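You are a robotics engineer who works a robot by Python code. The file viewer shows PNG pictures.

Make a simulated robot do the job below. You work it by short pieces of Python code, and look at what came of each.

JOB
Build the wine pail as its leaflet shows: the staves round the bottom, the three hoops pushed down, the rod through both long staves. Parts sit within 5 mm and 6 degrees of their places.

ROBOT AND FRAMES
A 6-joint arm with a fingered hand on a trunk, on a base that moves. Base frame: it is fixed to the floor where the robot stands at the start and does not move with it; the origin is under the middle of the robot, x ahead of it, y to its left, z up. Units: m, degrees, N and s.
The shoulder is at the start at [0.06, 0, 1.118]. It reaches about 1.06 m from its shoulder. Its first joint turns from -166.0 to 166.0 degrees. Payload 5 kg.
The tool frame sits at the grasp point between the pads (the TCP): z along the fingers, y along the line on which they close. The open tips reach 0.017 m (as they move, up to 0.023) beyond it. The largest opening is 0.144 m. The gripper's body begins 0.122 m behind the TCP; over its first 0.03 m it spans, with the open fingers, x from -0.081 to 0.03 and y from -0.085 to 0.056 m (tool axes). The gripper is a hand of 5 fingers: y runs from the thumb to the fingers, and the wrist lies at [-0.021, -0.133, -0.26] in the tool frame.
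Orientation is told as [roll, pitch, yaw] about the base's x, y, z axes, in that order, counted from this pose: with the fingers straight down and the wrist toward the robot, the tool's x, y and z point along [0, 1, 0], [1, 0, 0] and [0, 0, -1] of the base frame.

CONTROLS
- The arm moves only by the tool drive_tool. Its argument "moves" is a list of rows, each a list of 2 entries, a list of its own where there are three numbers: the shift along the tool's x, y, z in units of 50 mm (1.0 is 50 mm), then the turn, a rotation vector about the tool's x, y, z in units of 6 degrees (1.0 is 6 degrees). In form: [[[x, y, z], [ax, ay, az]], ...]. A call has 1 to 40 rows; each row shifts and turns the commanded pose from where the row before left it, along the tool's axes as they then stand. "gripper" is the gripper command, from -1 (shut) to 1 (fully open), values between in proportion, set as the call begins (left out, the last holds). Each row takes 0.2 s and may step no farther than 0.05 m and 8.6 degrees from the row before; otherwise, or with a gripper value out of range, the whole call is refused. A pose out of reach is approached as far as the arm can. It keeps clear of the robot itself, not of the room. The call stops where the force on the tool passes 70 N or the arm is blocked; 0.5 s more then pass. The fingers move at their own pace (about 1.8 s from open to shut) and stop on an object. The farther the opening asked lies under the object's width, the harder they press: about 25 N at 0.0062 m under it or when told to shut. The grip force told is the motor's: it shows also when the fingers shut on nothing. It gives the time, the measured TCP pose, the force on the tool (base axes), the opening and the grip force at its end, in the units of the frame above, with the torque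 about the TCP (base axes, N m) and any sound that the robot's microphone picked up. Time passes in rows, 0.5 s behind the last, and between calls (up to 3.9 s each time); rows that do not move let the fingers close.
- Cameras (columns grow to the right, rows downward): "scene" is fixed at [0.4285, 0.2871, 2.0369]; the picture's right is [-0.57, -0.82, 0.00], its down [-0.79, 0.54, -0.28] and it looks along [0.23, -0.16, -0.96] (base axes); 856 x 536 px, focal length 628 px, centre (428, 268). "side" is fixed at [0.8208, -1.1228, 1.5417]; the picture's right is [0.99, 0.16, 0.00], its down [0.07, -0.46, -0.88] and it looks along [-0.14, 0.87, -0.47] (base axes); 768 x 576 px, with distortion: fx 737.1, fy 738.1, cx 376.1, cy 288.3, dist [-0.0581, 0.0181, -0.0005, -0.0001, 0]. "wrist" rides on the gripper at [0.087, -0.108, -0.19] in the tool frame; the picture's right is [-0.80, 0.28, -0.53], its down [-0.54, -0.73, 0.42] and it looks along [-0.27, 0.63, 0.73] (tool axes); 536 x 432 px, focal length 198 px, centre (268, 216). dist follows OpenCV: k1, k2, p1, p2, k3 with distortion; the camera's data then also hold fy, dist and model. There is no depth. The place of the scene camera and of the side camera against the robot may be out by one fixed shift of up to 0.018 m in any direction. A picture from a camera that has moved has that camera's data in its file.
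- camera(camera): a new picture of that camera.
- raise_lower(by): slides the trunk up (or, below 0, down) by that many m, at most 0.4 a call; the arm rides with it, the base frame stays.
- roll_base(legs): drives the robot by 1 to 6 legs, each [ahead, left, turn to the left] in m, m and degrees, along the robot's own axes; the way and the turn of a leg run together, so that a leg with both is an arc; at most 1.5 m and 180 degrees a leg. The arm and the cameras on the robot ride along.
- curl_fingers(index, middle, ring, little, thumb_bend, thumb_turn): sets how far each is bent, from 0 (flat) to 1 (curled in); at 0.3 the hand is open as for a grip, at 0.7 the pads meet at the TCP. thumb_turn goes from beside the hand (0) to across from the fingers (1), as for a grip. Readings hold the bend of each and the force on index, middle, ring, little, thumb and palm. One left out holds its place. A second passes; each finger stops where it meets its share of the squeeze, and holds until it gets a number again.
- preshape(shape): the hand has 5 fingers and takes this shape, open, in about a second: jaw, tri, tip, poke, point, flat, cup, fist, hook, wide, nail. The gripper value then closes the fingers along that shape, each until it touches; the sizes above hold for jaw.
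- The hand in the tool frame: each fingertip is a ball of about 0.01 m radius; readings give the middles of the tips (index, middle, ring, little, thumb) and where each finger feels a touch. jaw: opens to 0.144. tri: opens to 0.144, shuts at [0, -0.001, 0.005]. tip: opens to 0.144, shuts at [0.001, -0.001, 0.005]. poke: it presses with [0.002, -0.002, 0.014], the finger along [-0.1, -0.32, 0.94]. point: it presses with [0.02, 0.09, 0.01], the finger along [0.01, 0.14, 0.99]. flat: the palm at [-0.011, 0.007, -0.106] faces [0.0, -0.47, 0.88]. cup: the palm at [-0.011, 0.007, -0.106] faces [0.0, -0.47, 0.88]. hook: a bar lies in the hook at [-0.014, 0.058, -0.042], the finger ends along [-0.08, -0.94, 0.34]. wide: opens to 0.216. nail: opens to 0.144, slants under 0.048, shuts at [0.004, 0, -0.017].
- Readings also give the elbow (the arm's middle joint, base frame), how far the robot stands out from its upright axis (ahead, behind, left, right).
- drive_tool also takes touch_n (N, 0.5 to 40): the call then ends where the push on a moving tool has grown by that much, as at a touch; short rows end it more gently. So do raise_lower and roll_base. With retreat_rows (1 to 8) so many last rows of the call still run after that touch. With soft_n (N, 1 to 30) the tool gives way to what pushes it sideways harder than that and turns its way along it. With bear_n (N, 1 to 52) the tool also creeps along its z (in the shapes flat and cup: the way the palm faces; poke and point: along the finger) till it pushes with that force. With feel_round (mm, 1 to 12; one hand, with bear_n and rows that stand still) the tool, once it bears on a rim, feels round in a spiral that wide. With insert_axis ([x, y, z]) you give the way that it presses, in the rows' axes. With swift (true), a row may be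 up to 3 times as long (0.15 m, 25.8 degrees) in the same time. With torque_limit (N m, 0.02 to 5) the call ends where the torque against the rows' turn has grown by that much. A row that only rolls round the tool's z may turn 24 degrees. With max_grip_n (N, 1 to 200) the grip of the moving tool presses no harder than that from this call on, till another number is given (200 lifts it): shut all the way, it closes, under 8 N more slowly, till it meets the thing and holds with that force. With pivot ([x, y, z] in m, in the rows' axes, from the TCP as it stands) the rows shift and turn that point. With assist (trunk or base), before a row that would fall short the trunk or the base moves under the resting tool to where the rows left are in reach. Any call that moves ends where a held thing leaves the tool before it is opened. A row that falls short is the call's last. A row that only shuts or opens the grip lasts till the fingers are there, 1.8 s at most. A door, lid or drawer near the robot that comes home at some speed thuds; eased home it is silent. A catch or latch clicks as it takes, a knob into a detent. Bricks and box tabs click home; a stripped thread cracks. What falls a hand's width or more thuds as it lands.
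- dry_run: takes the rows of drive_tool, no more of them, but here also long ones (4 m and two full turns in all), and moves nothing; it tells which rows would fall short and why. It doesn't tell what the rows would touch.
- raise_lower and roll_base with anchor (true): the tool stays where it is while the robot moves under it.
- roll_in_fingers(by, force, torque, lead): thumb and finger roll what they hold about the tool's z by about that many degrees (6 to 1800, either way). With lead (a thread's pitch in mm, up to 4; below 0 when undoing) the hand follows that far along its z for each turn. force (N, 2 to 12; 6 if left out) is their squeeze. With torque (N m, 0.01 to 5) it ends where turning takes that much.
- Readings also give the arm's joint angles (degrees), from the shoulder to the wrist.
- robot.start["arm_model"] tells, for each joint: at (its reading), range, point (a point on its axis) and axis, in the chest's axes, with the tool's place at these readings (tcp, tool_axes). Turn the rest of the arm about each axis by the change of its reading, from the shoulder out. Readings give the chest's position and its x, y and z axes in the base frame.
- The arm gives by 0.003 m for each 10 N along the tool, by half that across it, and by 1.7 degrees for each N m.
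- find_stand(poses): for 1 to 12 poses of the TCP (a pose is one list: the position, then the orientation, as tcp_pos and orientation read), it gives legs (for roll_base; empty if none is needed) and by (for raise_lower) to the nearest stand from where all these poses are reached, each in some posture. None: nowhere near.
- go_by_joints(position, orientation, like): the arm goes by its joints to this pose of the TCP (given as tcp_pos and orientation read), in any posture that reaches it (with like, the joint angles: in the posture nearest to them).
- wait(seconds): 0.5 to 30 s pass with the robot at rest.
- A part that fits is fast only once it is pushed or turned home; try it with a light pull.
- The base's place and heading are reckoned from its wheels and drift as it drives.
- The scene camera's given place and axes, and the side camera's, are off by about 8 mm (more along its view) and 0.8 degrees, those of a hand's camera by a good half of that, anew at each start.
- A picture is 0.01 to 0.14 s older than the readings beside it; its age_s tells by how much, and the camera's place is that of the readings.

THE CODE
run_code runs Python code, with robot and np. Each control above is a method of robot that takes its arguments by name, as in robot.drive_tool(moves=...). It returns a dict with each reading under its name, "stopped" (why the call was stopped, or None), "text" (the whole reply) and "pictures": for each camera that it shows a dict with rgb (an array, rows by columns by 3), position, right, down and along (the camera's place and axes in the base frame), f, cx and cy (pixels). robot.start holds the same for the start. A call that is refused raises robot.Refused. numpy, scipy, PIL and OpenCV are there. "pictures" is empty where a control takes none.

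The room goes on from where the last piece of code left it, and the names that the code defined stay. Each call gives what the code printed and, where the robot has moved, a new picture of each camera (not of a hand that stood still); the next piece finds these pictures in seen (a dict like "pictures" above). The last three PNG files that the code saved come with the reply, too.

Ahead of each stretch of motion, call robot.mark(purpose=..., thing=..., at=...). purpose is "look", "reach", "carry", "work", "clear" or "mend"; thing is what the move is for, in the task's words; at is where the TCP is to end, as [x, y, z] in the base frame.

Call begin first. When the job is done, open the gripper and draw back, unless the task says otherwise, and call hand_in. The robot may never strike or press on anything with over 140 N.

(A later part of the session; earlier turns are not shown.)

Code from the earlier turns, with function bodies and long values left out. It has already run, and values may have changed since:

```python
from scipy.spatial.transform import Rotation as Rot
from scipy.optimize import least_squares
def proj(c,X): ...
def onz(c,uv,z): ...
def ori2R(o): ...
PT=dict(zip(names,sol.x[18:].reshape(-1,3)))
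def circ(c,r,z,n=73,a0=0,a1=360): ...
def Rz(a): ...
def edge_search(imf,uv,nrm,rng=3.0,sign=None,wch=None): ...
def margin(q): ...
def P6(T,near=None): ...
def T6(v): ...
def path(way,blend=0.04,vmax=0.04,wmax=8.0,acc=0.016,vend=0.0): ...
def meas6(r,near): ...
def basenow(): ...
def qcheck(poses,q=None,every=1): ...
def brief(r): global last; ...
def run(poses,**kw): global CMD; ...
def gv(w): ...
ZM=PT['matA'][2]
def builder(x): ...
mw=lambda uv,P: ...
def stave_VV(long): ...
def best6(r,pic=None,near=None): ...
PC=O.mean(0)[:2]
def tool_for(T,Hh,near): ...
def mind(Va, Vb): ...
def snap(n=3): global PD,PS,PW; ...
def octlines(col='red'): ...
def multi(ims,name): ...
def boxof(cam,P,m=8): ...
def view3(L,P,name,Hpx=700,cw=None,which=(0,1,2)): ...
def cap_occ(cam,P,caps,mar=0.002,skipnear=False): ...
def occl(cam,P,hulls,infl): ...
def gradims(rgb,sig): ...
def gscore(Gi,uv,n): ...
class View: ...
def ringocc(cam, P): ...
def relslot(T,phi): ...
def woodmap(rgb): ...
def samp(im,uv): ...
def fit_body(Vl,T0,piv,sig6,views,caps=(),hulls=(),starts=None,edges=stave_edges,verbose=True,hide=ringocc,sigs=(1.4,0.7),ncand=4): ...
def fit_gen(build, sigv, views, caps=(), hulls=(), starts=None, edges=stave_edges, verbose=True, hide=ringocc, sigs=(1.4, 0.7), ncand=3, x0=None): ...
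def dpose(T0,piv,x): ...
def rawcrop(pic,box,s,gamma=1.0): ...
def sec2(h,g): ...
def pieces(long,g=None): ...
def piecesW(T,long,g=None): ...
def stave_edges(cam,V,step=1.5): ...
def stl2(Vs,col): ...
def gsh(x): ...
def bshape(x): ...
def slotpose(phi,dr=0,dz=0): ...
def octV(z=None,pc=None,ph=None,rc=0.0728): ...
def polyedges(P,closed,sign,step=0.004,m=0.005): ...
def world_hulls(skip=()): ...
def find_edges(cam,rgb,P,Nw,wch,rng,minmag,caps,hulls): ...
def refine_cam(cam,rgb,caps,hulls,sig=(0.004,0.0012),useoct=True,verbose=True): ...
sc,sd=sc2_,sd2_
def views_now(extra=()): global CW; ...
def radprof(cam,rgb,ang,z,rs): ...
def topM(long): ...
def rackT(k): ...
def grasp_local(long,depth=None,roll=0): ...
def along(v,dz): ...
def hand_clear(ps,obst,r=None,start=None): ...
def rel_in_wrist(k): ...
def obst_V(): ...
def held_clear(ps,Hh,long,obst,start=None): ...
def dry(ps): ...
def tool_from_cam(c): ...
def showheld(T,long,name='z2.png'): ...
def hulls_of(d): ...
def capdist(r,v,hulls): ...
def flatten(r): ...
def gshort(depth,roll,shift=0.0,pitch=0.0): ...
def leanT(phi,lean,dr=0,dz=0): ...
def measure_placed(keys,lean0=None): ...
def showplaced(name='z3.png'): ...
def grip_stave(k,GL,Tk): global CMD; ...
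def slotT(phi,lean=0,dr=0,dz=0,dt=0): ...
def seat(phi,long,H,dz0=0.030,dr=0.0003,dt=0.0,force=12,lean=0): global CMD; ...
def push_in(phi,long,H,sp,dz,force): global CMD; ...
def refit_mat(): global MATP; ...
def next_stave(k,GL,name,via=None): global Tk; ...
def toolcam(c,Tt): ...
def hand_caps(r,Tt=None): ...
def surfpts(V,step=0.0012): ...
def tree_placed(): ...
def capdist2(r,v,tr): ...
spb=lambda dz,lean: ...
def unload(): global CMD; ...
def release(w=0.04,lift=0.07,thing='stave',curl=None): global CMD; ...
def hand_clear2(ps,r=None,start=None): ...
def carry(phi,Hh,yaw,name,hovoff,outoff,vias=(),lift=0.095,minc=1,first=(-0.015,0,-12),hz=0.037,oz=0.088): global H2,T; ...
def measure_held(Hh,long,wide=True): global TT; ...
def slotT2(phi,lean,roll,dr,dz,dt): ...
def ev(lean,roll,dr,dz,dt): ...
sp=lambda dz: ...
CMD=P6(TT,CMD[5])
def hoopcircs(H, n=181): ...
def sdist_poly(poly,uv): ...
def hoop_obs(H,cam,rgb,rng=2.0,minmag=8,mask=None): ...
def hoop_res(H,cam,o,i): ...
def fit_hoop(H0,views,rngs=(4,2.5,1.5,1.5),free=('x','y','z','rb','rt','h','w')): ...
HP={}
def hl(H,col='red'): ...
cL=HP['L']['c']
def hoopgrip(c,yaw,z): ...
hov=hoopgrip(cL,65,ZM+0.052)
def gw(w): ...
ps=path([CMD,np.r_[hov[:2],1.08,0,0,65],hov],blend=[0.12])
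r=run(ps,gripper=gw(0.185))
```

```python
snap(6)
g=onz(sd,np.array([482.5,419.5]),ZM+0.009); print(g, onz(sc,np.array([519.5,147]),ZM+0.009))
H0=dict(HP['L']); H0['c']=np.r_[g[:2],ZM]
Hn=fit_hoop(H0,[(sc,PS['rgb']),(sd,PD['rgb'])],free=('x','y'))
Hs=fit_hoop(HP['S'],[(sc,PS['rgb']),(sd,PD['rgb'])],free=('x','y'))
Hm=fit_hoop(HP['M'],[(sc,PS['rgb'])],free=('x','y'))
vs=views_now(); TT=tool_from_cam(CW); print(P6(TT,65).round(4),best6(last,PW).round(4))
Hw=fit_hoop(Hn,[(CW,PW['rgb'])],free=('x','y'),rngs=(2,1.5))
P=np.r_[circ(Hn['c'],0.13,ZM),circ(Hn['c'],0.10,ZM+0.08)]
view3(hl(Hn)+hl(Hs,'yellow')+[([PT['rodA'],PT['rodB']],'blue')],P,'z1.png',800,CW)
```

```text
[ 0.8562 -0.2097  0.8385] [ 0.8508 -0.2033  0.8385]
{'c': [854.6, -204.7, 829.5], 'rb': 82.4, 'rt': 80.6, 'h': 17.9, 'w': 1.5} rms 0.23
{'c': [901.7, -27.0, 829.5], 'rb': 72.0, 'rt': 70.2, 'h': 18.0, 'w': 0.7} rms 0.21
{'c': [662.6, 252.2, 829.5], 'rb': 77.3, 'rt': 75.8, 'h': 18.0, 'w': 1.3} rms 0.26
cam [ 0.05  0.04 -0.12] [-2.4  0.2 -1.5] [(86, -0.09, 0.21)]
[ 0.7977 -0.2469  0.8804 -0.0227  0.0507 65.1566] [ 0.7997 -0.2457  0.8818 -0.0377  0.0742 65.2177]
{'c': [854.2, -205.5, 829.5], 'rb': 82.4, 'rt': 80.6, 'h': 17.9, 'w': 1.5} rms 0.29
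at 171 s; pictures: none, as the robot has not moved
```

View /workdir/runs/start0/z1.png

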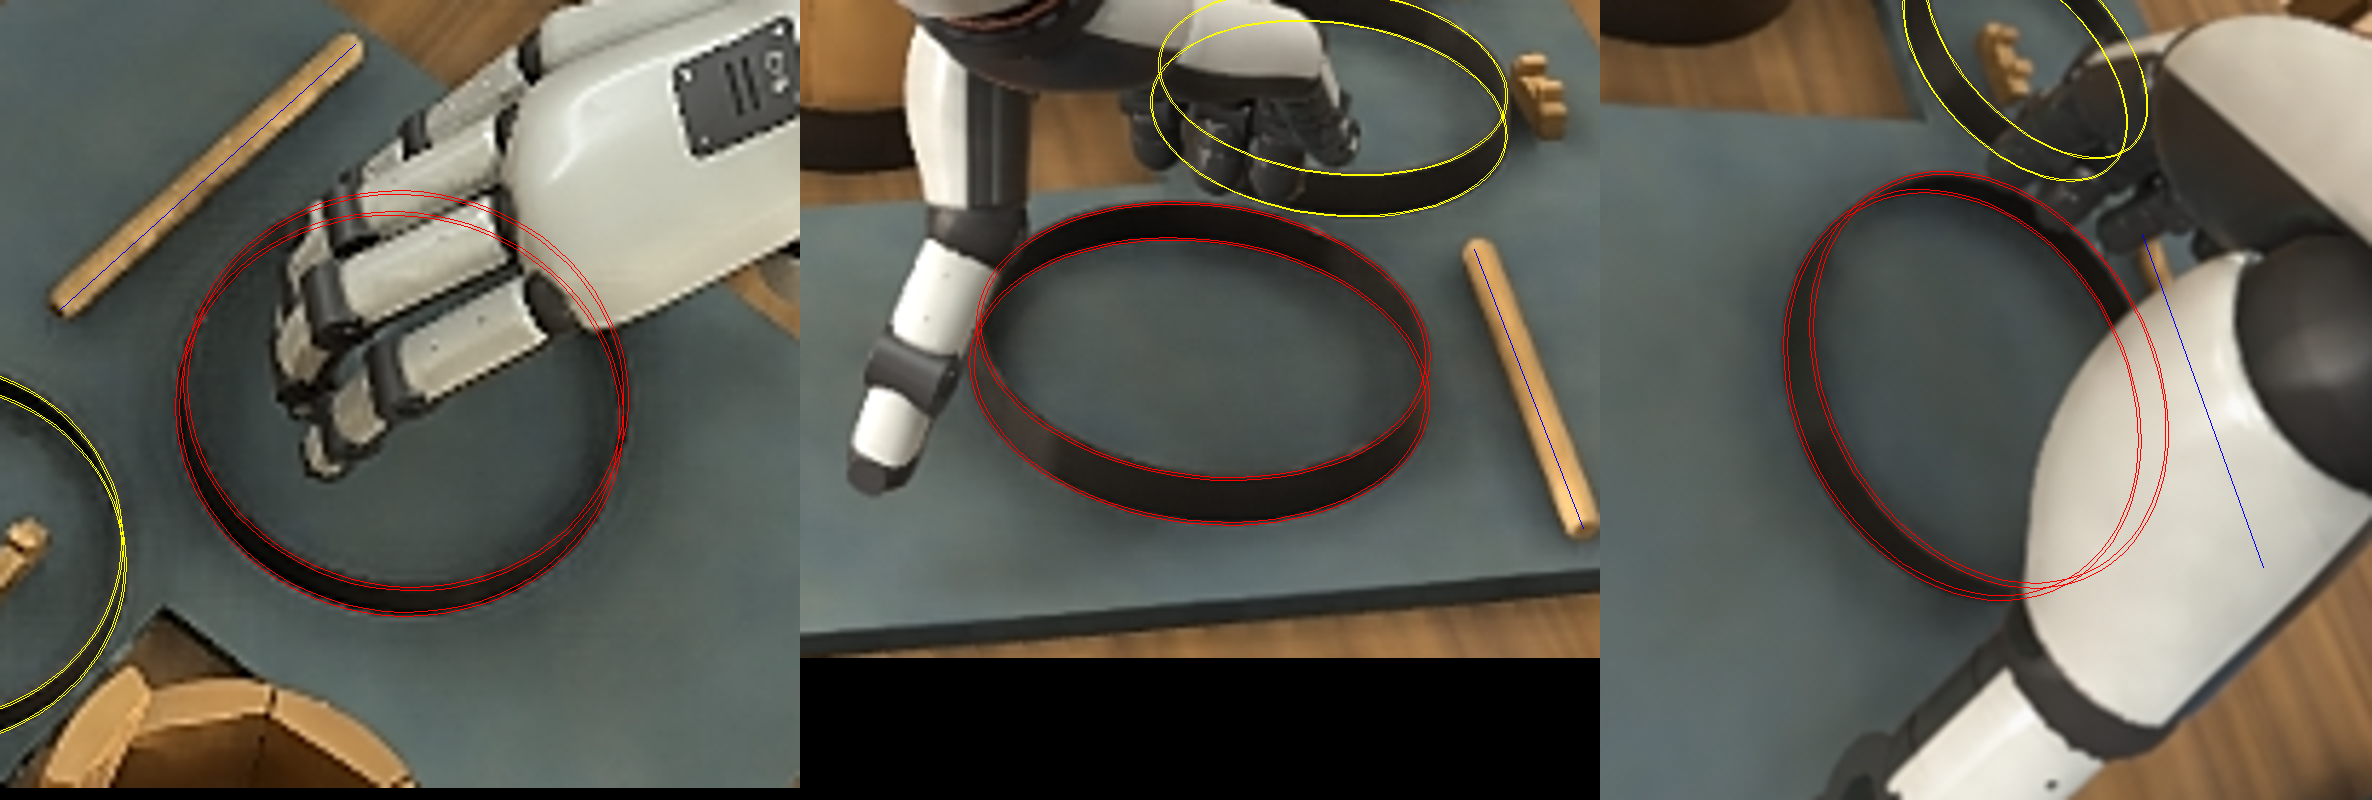

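```python
HP['L']=Hn; cL=Hn['c']; print(PT['rodA'],PT['rodB'])
rA=onz(sd,np.array([547,395.5]),ZM+0.0065); rB=onz(sd,np.array([571.5,456.5]),ZM+0.0065); print(rA,rB)
T185=np.array(last['fingertips']); T144=np.array([[0.009,0.082,0.005],[-0.016,0.082,0.006],[-0.039,0.083,0],[-0.061,0.08,-0.027],[0,-0.083,0.003]])
def tipsat(w):
    t=(w-0.144)/0.041; P=T144*(1-t)+T185*t; P[:,2]+=0.006*t*(1-t); return P
def segd(P,a,b):
    t=np.clip((P-a)@(b-a)/((b-a)@(b-a)),0,1); return np.linalg.norm(P-a-t[:,None]*(b-a),axis=1)
def hoopd(P,H):
    rr=np.linalg.norm(P[:,:2]-H['c'][:2],axis=1); Q=np.c_[rr,P[:,2]-H['c'][2]]
    return segd(Q,np.array([H['rb']-0.001,0]),np.array([H['rt']-0.001,H['h']]))-0.0013
for w in (0.176,0.18):
  for yw in (44,47,50,53,56,59):
    R,p=T6(hoopgrip(cL,yw,ZM+0.0135)); P=tipsat(w)@R.T+p
    print(w,yw,'S',((hoopd(P,Hs)-0.01)*1000).round(1)[:3],'rod',((segd(P,np.array(PT['rodA']),np.array(PT['rodB']))-0.0165)*1000).round(1)[1:4],'L',((hoopd(P,Hn)-0.01)*1000).round(1))
```

```text
[ 0.9558 -0.1223  0.8364] [ 0.9849 -0.2784  0.8368]
[ 0.9576 -0.1277  0.836 ] [ 0.9859 -0.2726  0.836 ]
0.176 44 S [22.3 42.3 63.6] rod [11.3  4.  25.7] L [ 7.2  7.8 14.9 32.   8.6]
0.176 47 S [18.7 37.6 58.2] rod [13.5  4.8 25.7] L [ 7.2  7.8 14.9 32.   8.6]
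0.176 50 S [15.4 33.  52.8] rod [16.   5.9 25.8] L [ 7.2  7.8 14.9 32.   8.6]
0.176 53 S [12.5 28.6 47.4] rod [18.7  7.3 26. ] L [ 7.2  7.8 14.9 32.   8.6]
0.176 56 S [10.  24.5 42.1] rod [21.6  9.  26.2] L [ 7.2  7.8 14.9 32.   8.6]
0.176 59 S [ 8.1 20.6 37. ] rod [24.9 10.9 26.5] L [ 7.2  7.8 14.9 32.   8.6]
0.18 44 S [21.4 41.5 63.1] rod [10.5  4.5 27.1] L [ 9.3  9.9 17.1 34.1 10.8]
0.18 47 S [17.7 36.7 57.5] rod [12.7  5.3 27.1] L [ 9.3  9.9 17.1 34.1 10.8]
0.18 50 S [14.3 32.  52. ] rod [15.1  6.3 27.2] L [ 9.3  9.9 17.1 34.1 10.8]
0.18 53 S [11.2 27.5 46.6] rod [17.9  7.6 27.4] L [ 9.3  9.9 17.1 34.1 10.8]
0.18 56 S [ 8.7 23.2 41.2] rod [20.8  9.1 27.6] L [ 9.3  9.9 17.1 34.1 10.8]
0.18 59 S [ 6.6 19.2 36. ] rod [24.2 11.  27.8] L [ 9.3  9.9 17.1 34.1 10.8]
at 171 s; pictures: none, as the robot has not moved
```

```python
CMD=P6(TT,65)
gL=hoopgrip(cL,56,ZM+0.0142)
robot.mark(purpose='reach',thing='largest hoop',at=list(gL[:3]))
hov=gL+np.r_[0,0,0.024,0,0,0]
r=run(path([CMD,np.r_[gL[:2],CMD[2]+0.002,0,0,56],hov],blend=[0.012],vmax=0.03,acc=0.012),gripper=gw(0.177))
snap(2); vs=views_now(); TT=tool_from_cam(CW)
Hw=fit_hoop(Hn,[(CW,PW['rgb'])],free=('x','y'),rngs=(3,1.5)); H2=fit_hoop(Hn,[(sc,PS['rgb']),(sd,PD['rgb'])],free=('x','y'),rngs=(3,1.5))
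print(P6(TT,56).round(4),CMD.round(4),last['fingertips'])
if np.linalg.norm(H2['c']-Hn['c'])<0.002 and np.linalg.norm(P6(TT,56)[:3]-CMD[:3])<0.004:
    CMD=P6(TT,56)*0.7+CMD*0.3
    r=run(path([CMD,gL],vmax=0.008,acc=0.006),touch_n=4)
    print(r['fingertips'],r['touch'])
    snap(3)
    R,p=T6(CMD); P=np.array(r['fingertips'])@R.T+p
    multi([rawcrop(PD,(390,350,580,480),5,0.7),rawcrop(PW,(170,170,340,420),3,0.7)],'z1.png')
```

```text
t 172.3 stop None | tcp [0.8558, -0.2021, 0.8693] [0.2, 0.0, 56.2] | F [0.4, -0.7, 1.0] T [0.04, 0.01, 0.0] | w 0.1775 grip 0.0 [0.0, 0.0, 0.1, 0.0, 0.1, 0.1] | q [27.1, 47.4, 0.0, 76.8, 24.5, 70.1, -126.9]
   joints allow a turn about the tool's z of : [60.0, -50.0]
  meas-cmd [3.7 0.9 1.6 0.2 0.  0.2]
cam [ 0.03  0.09 -0.06] [-0.6  0.3 -0.3] [(48, 0.01, 0.11)]
{'c': [854.2, -205.2, 829.5], 'rb': 82.4, 'rt': 80.6, 'h': 17.9, 'w': 1.5} rms 0.14
{'c': [854.4, -204.7, 829.5], 'rb': 82.4, 'rt': 80.6, 'h': 17.9, 'w': 1.5} rms 0.25
[ 0.8543 -0.2032  0.8679  0.1896  0.0422 56.1958] [ 0.8521 -0.203   0.8677  0.      0.     56.    ] [[0.0085, 0.0984, -0.0066], [-0.0153, 0.0979, -0.0047], [-0.0389, 0.0986, -0.0105], [-0.0612, 0.0964, -0.0377], [0.0003, -0.0998, -0.0071]]
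t 173.9 stop None | tcp [0.8527, -0.2015, 0.8448] [0.1, 0.0, 55.7] | F [0.1, -0.3, 0.0] T [0.0, -0.01, -0.02] | w 0.1769 grip 0.1 [0.0, 0.0, 0.0, 0.0, 0.0, 0.0] | q [27.2, 49.0, 0.0, 77.8, 26.5, 67.7, -128.0]
   joints allow a turn about the tool's z of : [60.0, -50.0]
  meas-cmd [ 0.6  1.5  1.1  0.1  0.  -0.3]
Traceback (most recent call last):
  File "code87", line 12, in <module>
    print(r['fingertips'],r['touch'])
                          ~^^^^^^^^^
KeyError: 'touch'
at 174 s; pictures: scene, wrist, side
```

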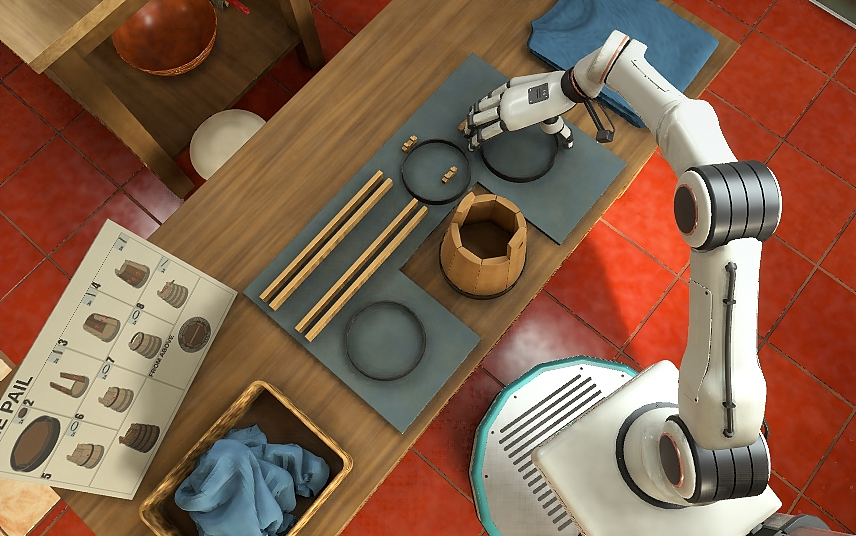

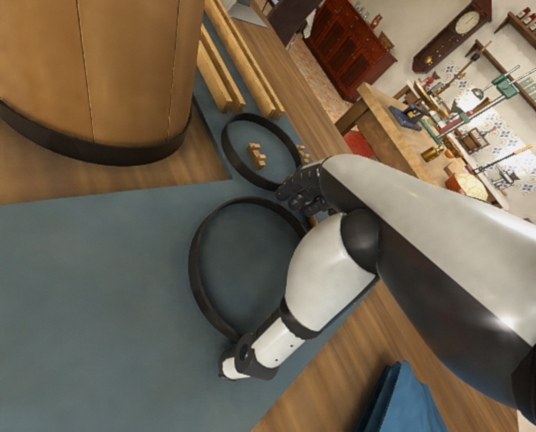

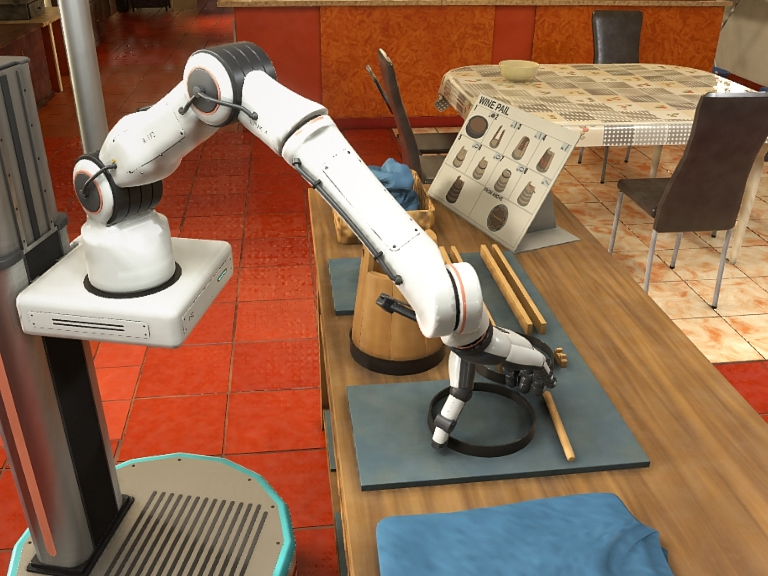

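```python
g2=gL+np.r_[0,0,-0.0015,0,0,0]
r=run(np.array([g2,g2,g2]),gripper=gw(0.158))
print(r['fingertips'],r.get('touch'),r['bend'])
snap(3)
multi([rawcrop(PD,(410,350,580,480),5,0.7),rawcrop(PW,(170,170,340,400),3,0.7),rawcrop(PS,(450,80,590,200),5,0.7)],'z1.png')
```

```text
t 175.0 stop None | tcp [0.8525, -0.202, 0.8434] [0.1, -0.3, 55.8] | F [-0.2, 0.5, 2.2] T [0.13, -0.12, 0.02] | w 0.1631 grip 14.3 [0.2, 1.8, 0.1, 0.0, 0.6, 0.0] | q [27.3, 49.1, 0.0, 77.8, 26.9, 67.6, -128.4]
   mean force : [0.28, 0.41, 0.94]
   touch : [None, [-0.0129, 0.0951, 0.0119], None, None, [-0.0002, -0.0811, -0.0028]]
   joints allow a turn about the tool's z of : [60.0, -50.0]
  meas-cmd [ 0.4  1.   1.2  0.1 -0.3 -0.2]
[[0.0078, 0.089, -0.0006], [-0.0163, 0.0919, 0.0014], [-0.0392, 0.091, -0.0035], [-0.0607, 0.0872, -0.0316], [0.0001, -0.092, -0.0028]] [None, [-0.0129, 0.0951, 0.0119], None, None, [-0.0002, -0.0811, -0.0028]] [0.28, 0.27, 0.27, 0.24, 0.11, 0.97]
at 175 s; pictures: scene, wrist, side
```

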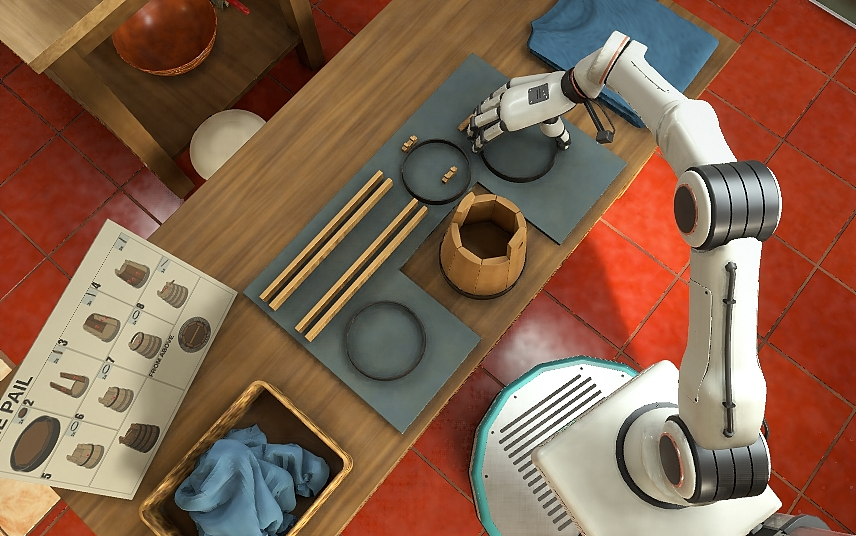

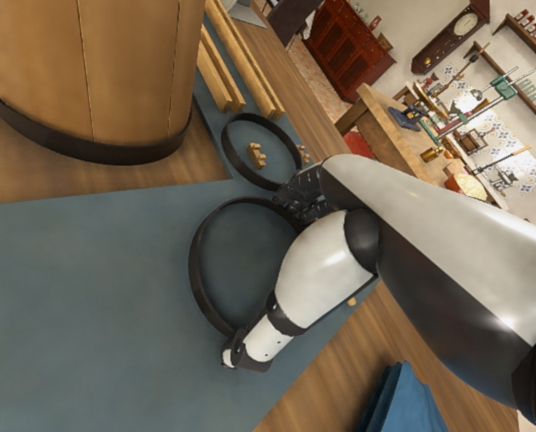

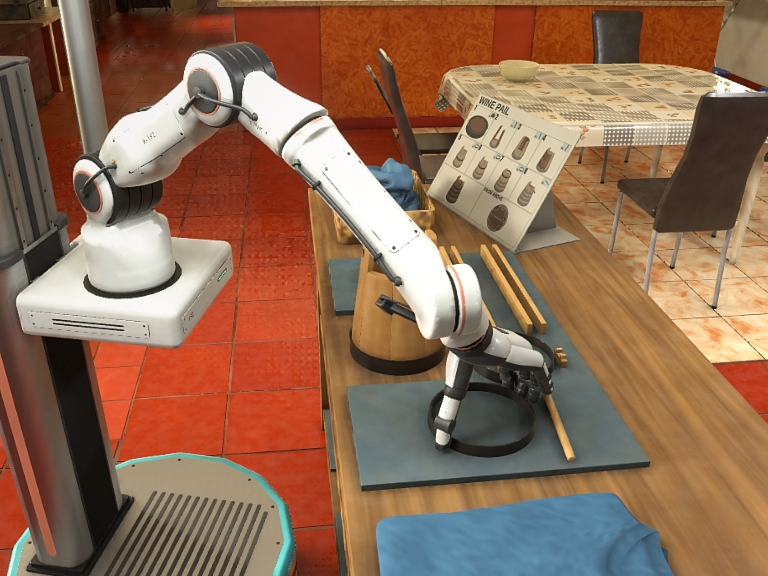

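```python
g3=g2+np.r_[0,0,0.0013,0,0,0]
r=run(np.array([g3,g3,g3]),gripper=gw(0.152))
print(r['fingertips'],r['bend'])
```

```text
t 176.1 stop None | tcp [0.853, -0.2017, 0.845] [0.2, 0.1, 55.9] | F [0.7, -0.2, 2.3] T [-0.12, 0.07, 0.08] | w 0.1565 grip 20.3 [15.1, 8.5, 2.7, 0.1, 25.4, 0.0] | q [27.2, 49.0, 0.0, 77.7, 26.4, 67.7, -127.9]
   mean force : [-0.37, -0.54, 2.49]
   touch : [[0.0071, 0.0823, -0.0024], [-0.0149, 0.0828, 0.0033], [-0.037, 0.0764, 0.0008], None, [0.0002, -0.0777, -0.0018]]
   joints allow a turn about the tool's z of : [60.0, -50.0]
  meas-cmd [ 0.9  1.3  1.5  0.2  0.1 -0.1]
[[0.0092, 0.0889, 0.0], [-0.0157, 0.0897, 0.0019], [-0.0387, 0.0832, 0.0004], [-0.0607, 0.0815, -0.0276], [0.0011, -0.0866, -0.0006]] [0.28, 0.27, 0.3, 0.31, 0.37, 0.97]
at 176 s; pictures: scene, wrist, side
```

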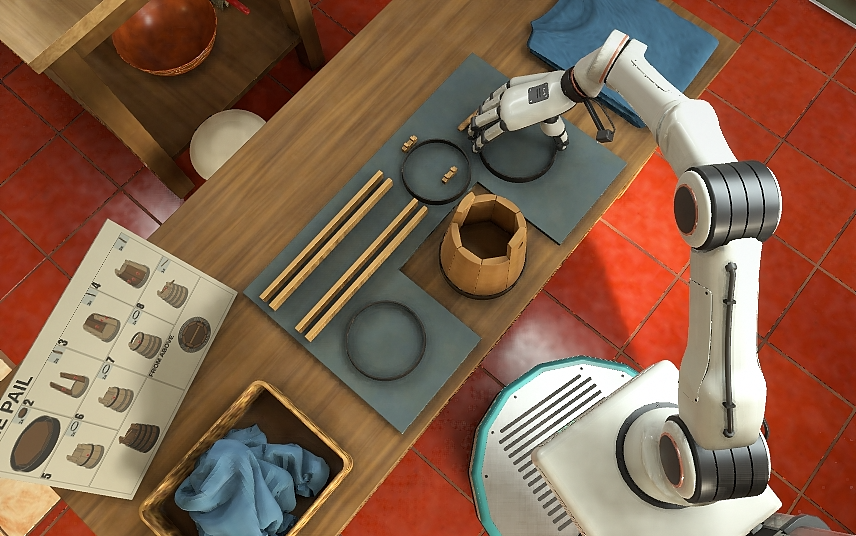

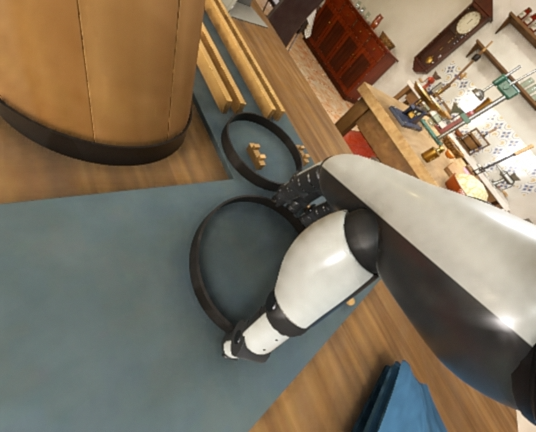

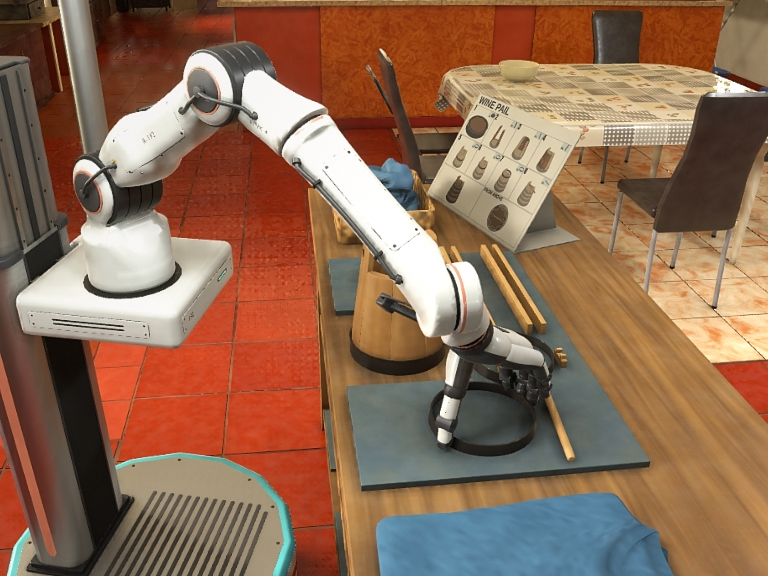

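```python
HT=np.array([-0.003,0.0028,0.014])   # hoop bottom centre in tool frame
def poseforhoop(cb,yaw,HT,rp=(0,0)):
    R=ori2R([rp[0],rp[1],yaw]); return np.r_[np.array(cb)-R@HT,rp[0],rp[1],yaw]
over=poseforhoop(np.r_[PC[:2],1.056],100,HT)
robot.mark(purpose='carry',thing='largest hoop',at=list(poseforhoop(np.r_[PC[:2],0.945],100,HT)[:3]))
way=[CMD,CMD+np.r_[0,0,0.05,0,0,0],np.r_[0.825,-0.185,1.085,0,0,75],over+np.r_[0,0,0.012,0,0,0],over]
ps=path(way,blend=[0.03,0.07,0.01],vmax=0.035,acc=0.01); print(len(ps)); Q=qcheck(ps)
for v in ps[6:]:
    d=np.linalg.norm(v[:2]-PC[:2]); print(round(d,3),round(v[2],3),end=' | ')
r=run(ps); print(r['fingertips'])
snap(4)
```

```text
17
q min [  11.   15.    0.   68.    2.   68. -151.] max [  27.   49.    0.   96.   26.  106. -127.] maxstep [3. 4. 0. 5. 4. 6. 4.] err 0.0
0.234 1.019 | 0.224 1.05 | 0.201 1.073 | 0.17 1.083 | 0.137 1.084 | 0.104 1.083 | 0.071 1.083 | 0.038 1.082 | 0.014 1.082 | 0.004 1.076 | 0.004 1.07 | t 180.7 stop None | tcp [0.6974, -0.0038, 1.0689] [0.1, 0.0, 99.7] | F [0.2, 0.5, 0.0] T [0.0, -0.03, -0.02] | w 0.1556 grip 18.3 [13.7, 6.5, 2.3, 0.1, 22.3, 0.1] | q [11.1, 15.6, 0.0, 96.2, 2.9, 101.6, -150.9]
   touch : [[0.0067, 0.081, -0.0022], [-0.015, 0.0822, 0.0028], [-0.0367, 0.0753, 0.0004], None, [-0.0004, -0.0788, -0.0008]]
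   joints allow a turn about the tool's z of : [80.0, -20.0]
  meas-cmd [ 1.7 -0.1 -1.1  0.1  0.  -0.3]
[[0.0093, 0.0879, 0.0], [-0.0158, 0.0894, 0.0022], [-0.0387, 0.0832, 0.0004], [-0.0607, 0.0815, -0.0276], [-0.0001, -0.0873, -0.0005]]
at 181 s; pictures: scene, wrist, side
```

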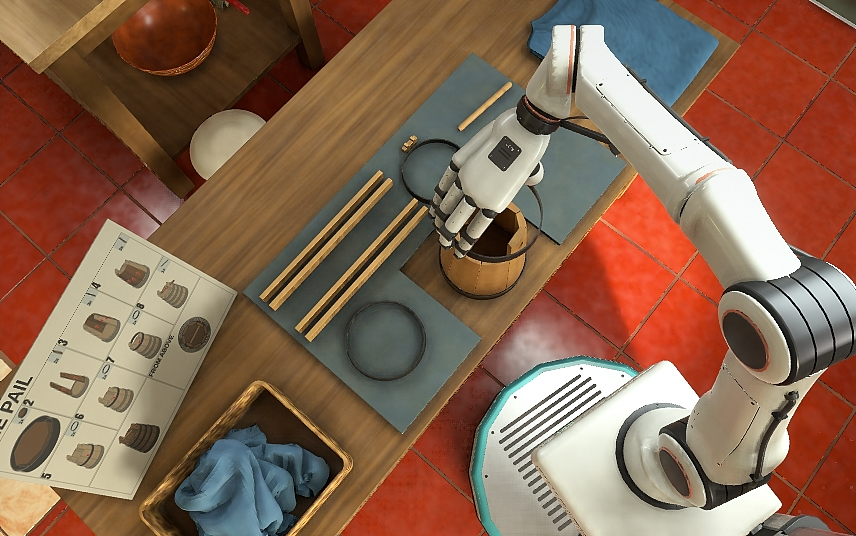

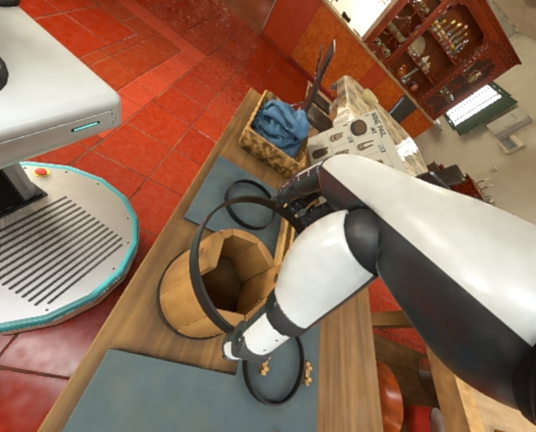

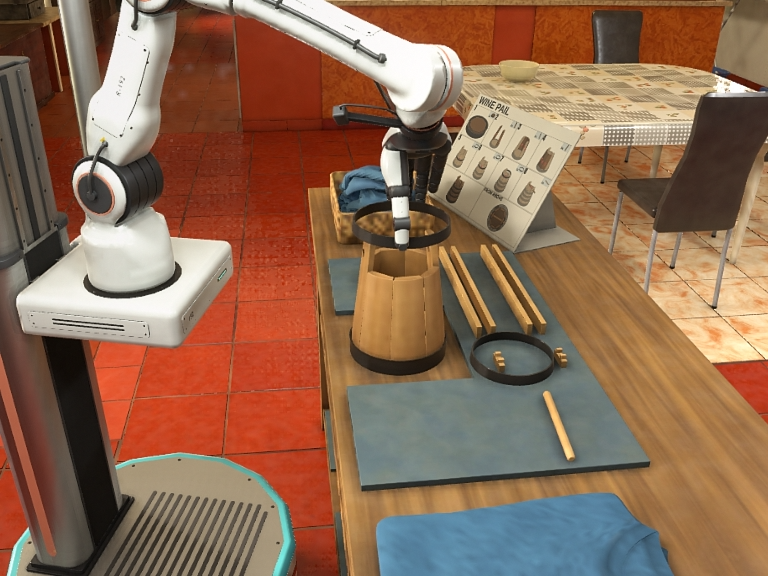

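```python
def fit_hoop2(H0,views,rngs=(3,2,1.5),caps=(),hulls=(),sig=(4,4,4,3,3),wch=[0.5,0.4,0.1],minmag=10,verbose=True):
    # free: x,y,z (mm), rx, ry (deg)
    R0=H0.get('R',np.eye(3))
    def mk(x):
        G=dict(H0); G['c']=np.array(H0['c'],float)+x[:3]*1e-3; G['R']=Rot.from_rotvec(np.radians([x[3],x[4],0])).as_matrix()@R0; return G
    def obs(H,cam,rgb,rng):
        W=hoopcircs(H,121); C={k:proj(cam,v) for k,v in W.items()}; im=rgb.astype(float)
        def vis(P,uv):
            ok=(uv[:,0]>6)&(uv[:,1]>6)&(uv[:,0]<rgb.shape[1]-6)&(uv[:,1]<rgb.shape[0]-6)
            if len(caps): ok&=~cap_occ(cam,P,caps,0.004)
            if len(hulls): ok&=~occl(cam,P,list(hulls),-0.002)
            return ok
        allo=np.r_[C['ob'],C['ot']]; d,n=sdist_poly(allo,allo); k=(d>-0.02)&vis(np.r_[W['ob'],W['ot']],allo); uv=allo[k]; n=n[k]
        off,mag=edge_search(im,uv,n,rng,1,wch); o=(uv+off[:,None]*n)[mag>minmag]
        k1=(sdist_poly(C['ib'],C['it'])[0]<0)&vis(W['it'],C['it']); k2=(sdist_poly(C['it'],C['ib'])[0]<0)&vis(W['ib'],C['ib'])
        uv=np.r_[C['it'][k1],C['ib'][k2]]; n=-np.r_[sdist_poly(C['it'],C['it'])[1][k1],sdist_poly(C['ib'],C['ib'])[1][k2]]
        off,mag=edge_search(im,uv,n,rng,1,wch); i=(uv+off[:,None]*n)[mag>minmag]
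        return o,i
    x=np.zeros(5)
    for rg in rngs:
        O=[(cam,)+obs(mk(x),cam,rgb,rg) for cam,rgb in views]
        s=least_squares(lambda x:np.concatenate([hoop_res(mk(x),*o) for o in O]+[0.5*x/np.array(sig)]),x,loss='soft_l1',f_scale=0.25); x=s.x
    H=mk(x); n=H['R'][:,2]
    if verbose: print('hoop c-PC',((H['c'][:2]-PC[:2])*1000).round(1),'zb',H['c'][2].round(4),'tilt',np.degrees(np.arccos(n[2])).round(2),'low side at',np.degrees(np.arctan2(n[1],n[0])).round(),'res',np.median(abs(s.fun)).round(2),[(len(o[1]),len(o[2])) for o in O])
    return H
vs=views_now(); TT=tool_from_cam(CW); print(P6(TT,100).round(4))
caps=hand_caps(last,TT)
H0=dict(HP['L']); H0['c']=TT[1]+TT[0]@HT; H0['R']=np.eye(3); H0['w']=0.002
Hh=fit_hoop2(H0,[(sc,PS['rgb']),(sd,PD['rgb']),(CW,PW['rgb'])],caps=caps,hulls=world_hulls())
print('in tool',(TT[0].T@(Hh['c']-TT[1])).round(4))
P=np.r_[circ(PC,0.11,0.98),circ(PC,0.09,1.19)]
view3(hl(Hh)+[([a,b],'lime') for a,b,q in caps[:15]],P,'z1.png',850,CW)
```

```text
cam [ 0.03  0.1  -0.25] [-0.7 -0.2  0.1] [(72, 0.0, 0.06)]
[ 0.6978 -0.0031  1.0704  0.1574 -0.0255 99.6396]
hoop c-PC [2.1 0.3] zb 1.0552 tilt 0.37 low side at 28.0 res 0.36 [(47, 46), (93, 79), (49, 53)]
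in tool [-0.003   0.0025  0.0152]
at 181 s; pictures: none, as the robot has not moved
```

View /workdir/runs/start0/z1.png

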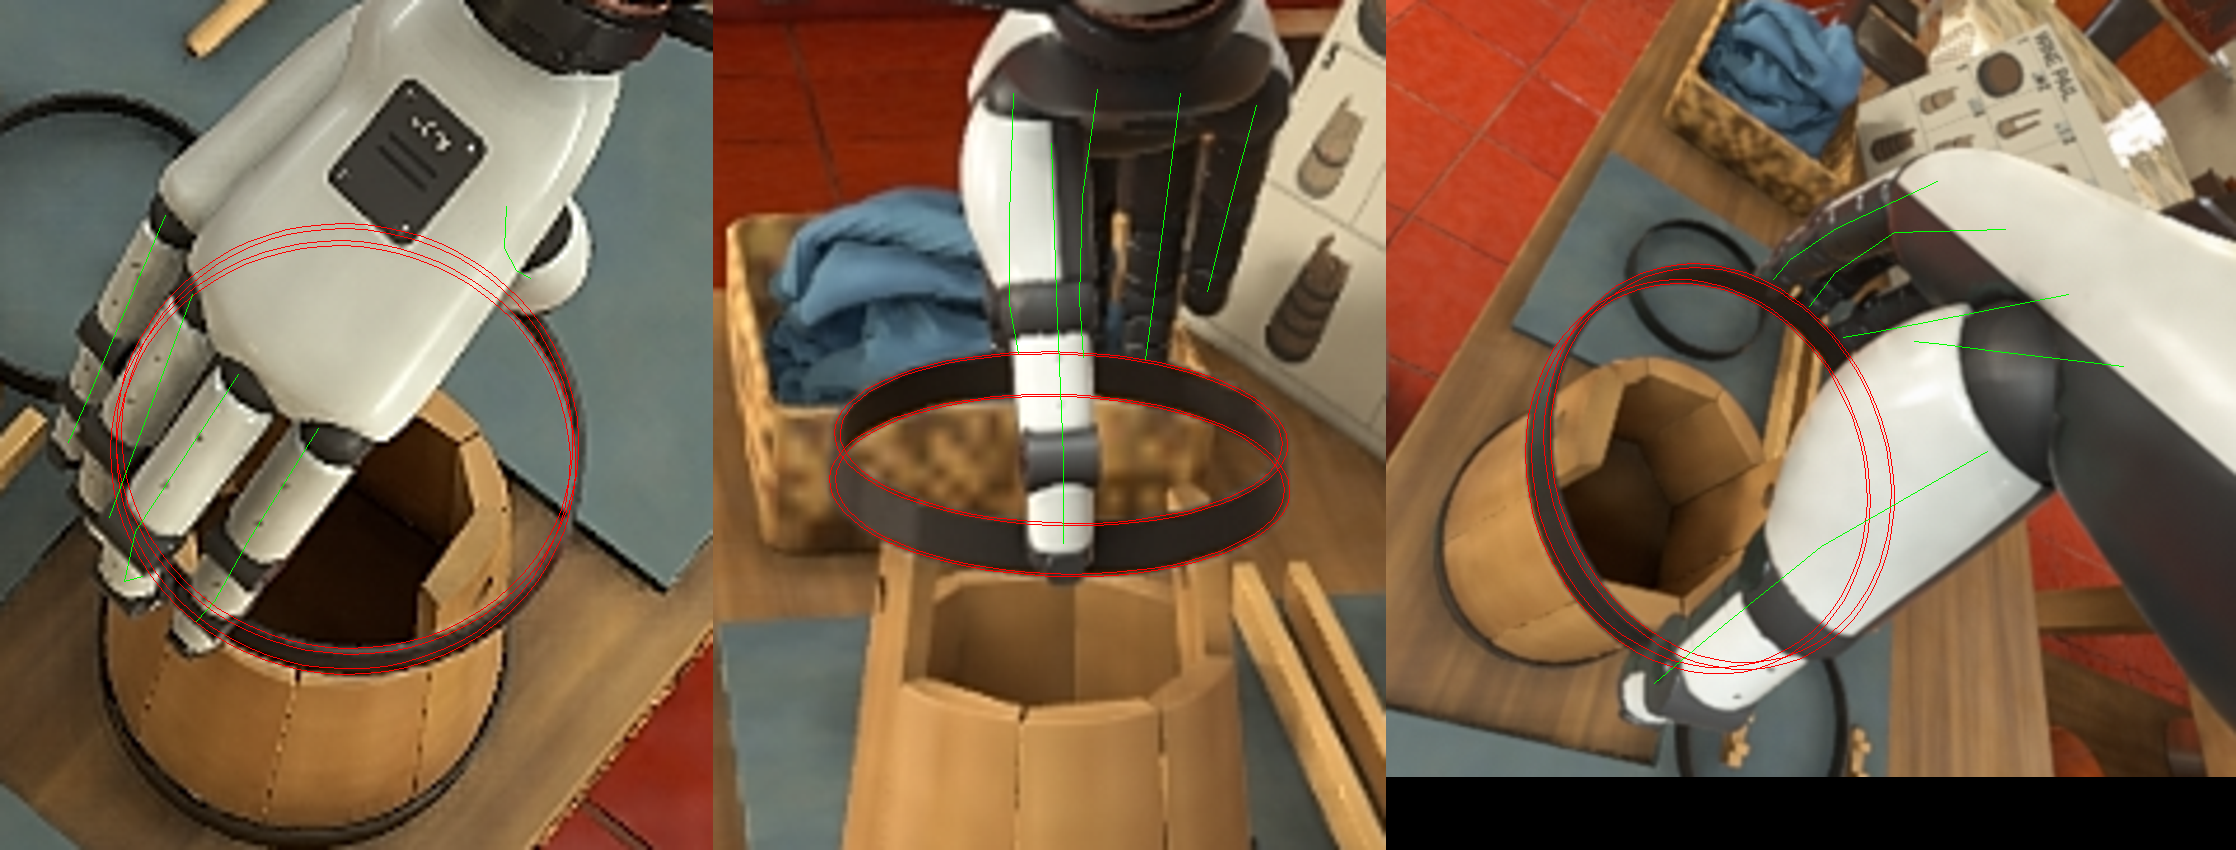

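```python
HT=TT[0].T@(Hh['c']-TT[1]); CMD=P6(TT,100)
def hooptarget(zb,yaw,H,TT,off=(0,0)):
    # tool pose that puts the held hoop level with its bottom centre over PC
    R,p=TT; n=H['R'][:,2]; ax=np.cross(n,[0,0,1]); Rl=Rot.from_rotvec(ax).as_matrix()
    R2=Rl@R; v=P6((R2,p),yaw); R2=Rz(yaw-v[5])@R2
    return P6((R2,np.r_[PC[0]+off[0],PC[1]+off[1],zb]-R2@(R.T@(H['c']-p))),yaw)
a=hooptarget(1.04,101,Hh,TT,(0,0.0003)); b=hooptarget(0.960,102,Hh,TT,(0,0.0003)); c=hooptarget(0.935,102,Hh,TT,(0,0.0003))
print(a.round(4),b.round(4)); 
r=run(path([CMD,a,b],blend=[0.01],vmax=0.02,acc=0.008,vend=0.004))
r=run(path([CMD,c],vmax=0.004,acc=0.004,vend=0.003),touch_n=2.5)
print(r['fingertips'])
snap(4); vs=views_now(); TT=tool_from_cam(CW); print(P6(TT,100).round(4))
caps=hand_caps(last,TT); H0=dict(Hh); H0['c']=TT[1]+TT[0]@HT; H0['R']=np.eye(3)
Hh=fit_hoop2(H0,[(sc,PS['rgb']),(sd,PD['rgb']),(CW,PW['rgb'])],caps=caps,hulls=world_hulls())
P=np.r_[circ(PC,0.1,0.84),circ(PC,0.09,1.09)]
view3([],P,'z1.png',850,CW)
```

```text
[  0.6957  -0.0032   1.0552  -0.196   -0.1398 101.    ] [  0.6957  -0.0033   0.9752  -0.196   -0.1398 102.    ]
t 182.6 stop None | tcp [0.6946, -0.004, 0.9758] [-0.2, 0.2, 102.2] | F [0.7, -0.6, -1.2] T [0.01, 0.01, 0.03] | w 0.1556 grip 17.3 [11.2, 5.9, 2.6, 0.1, 19.3, 0.1] | q [10.8, 21.6, 0.0, 102.1, 8.4, 89.9, -154.4]
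   touch : [[0.0068, 0.0812, -0.0024], [-0.0154, 0.0806, 0.003], [-0.0357, 0.0741, 0.0014], None, [0.0012, -0.0786, -0.0007]]
   joints allow a turn about the tool's z of : [80.0, -20.0]
  meas-cmd [-1.1 -0.7  0.6 -0.   0.3  0.2]
t 184.5 stop None | tcp [0.6959, -0.0013, 0.95] [-0.2, 0.2, 102.2] | F [0.7, 0.4, -1.2] T [-0.02, 0.01, -0.02] | w 0.1571 grip 21.0 [10.4, 5.1, 2.0, 0.1, 16.9, 0.1] | q [10.7, 23.8, 0.0, 102.9, 10.2, 86.7, -154.8]
   touch : [[0.0083, 0.0806, -0.0018], [-0.0153, 0.0811, 0.0033], [-0.0367, 0.0753, 0.0028], None, [-0.0002, -0.0797, -0.0017]]
   joints allow a turn about the tool's z of : [90.0, -20.0]
  meas-cmd [ 0.2  2.  -0.2 -0.   0.3  0.2]
[[0.0093, 0.0879, 0.0], [-0.0154, 0.0893, 0.0025], [-0.039, 0.0819, 0.0006], [-0.0607, 0.0815, -0.0276], [0.0003, -0.0875, -0.0006]]
cam [ 0.04  0.17 -0.2 ] [-0.9 -0.4 -0.6] [(71, 0.05, 0.1)]
[  0.6957  -0.0022   0.9508  -0.0333   0.1462 102.0207]
hoop c-PC [-0.1  0.6] zb 0.9351 tilt 1.24 low side at 33.0 res 0.29 [(49, 35), (68, 46), (40, 16)]
at 185 s; pictures: scene, wrist, side
```

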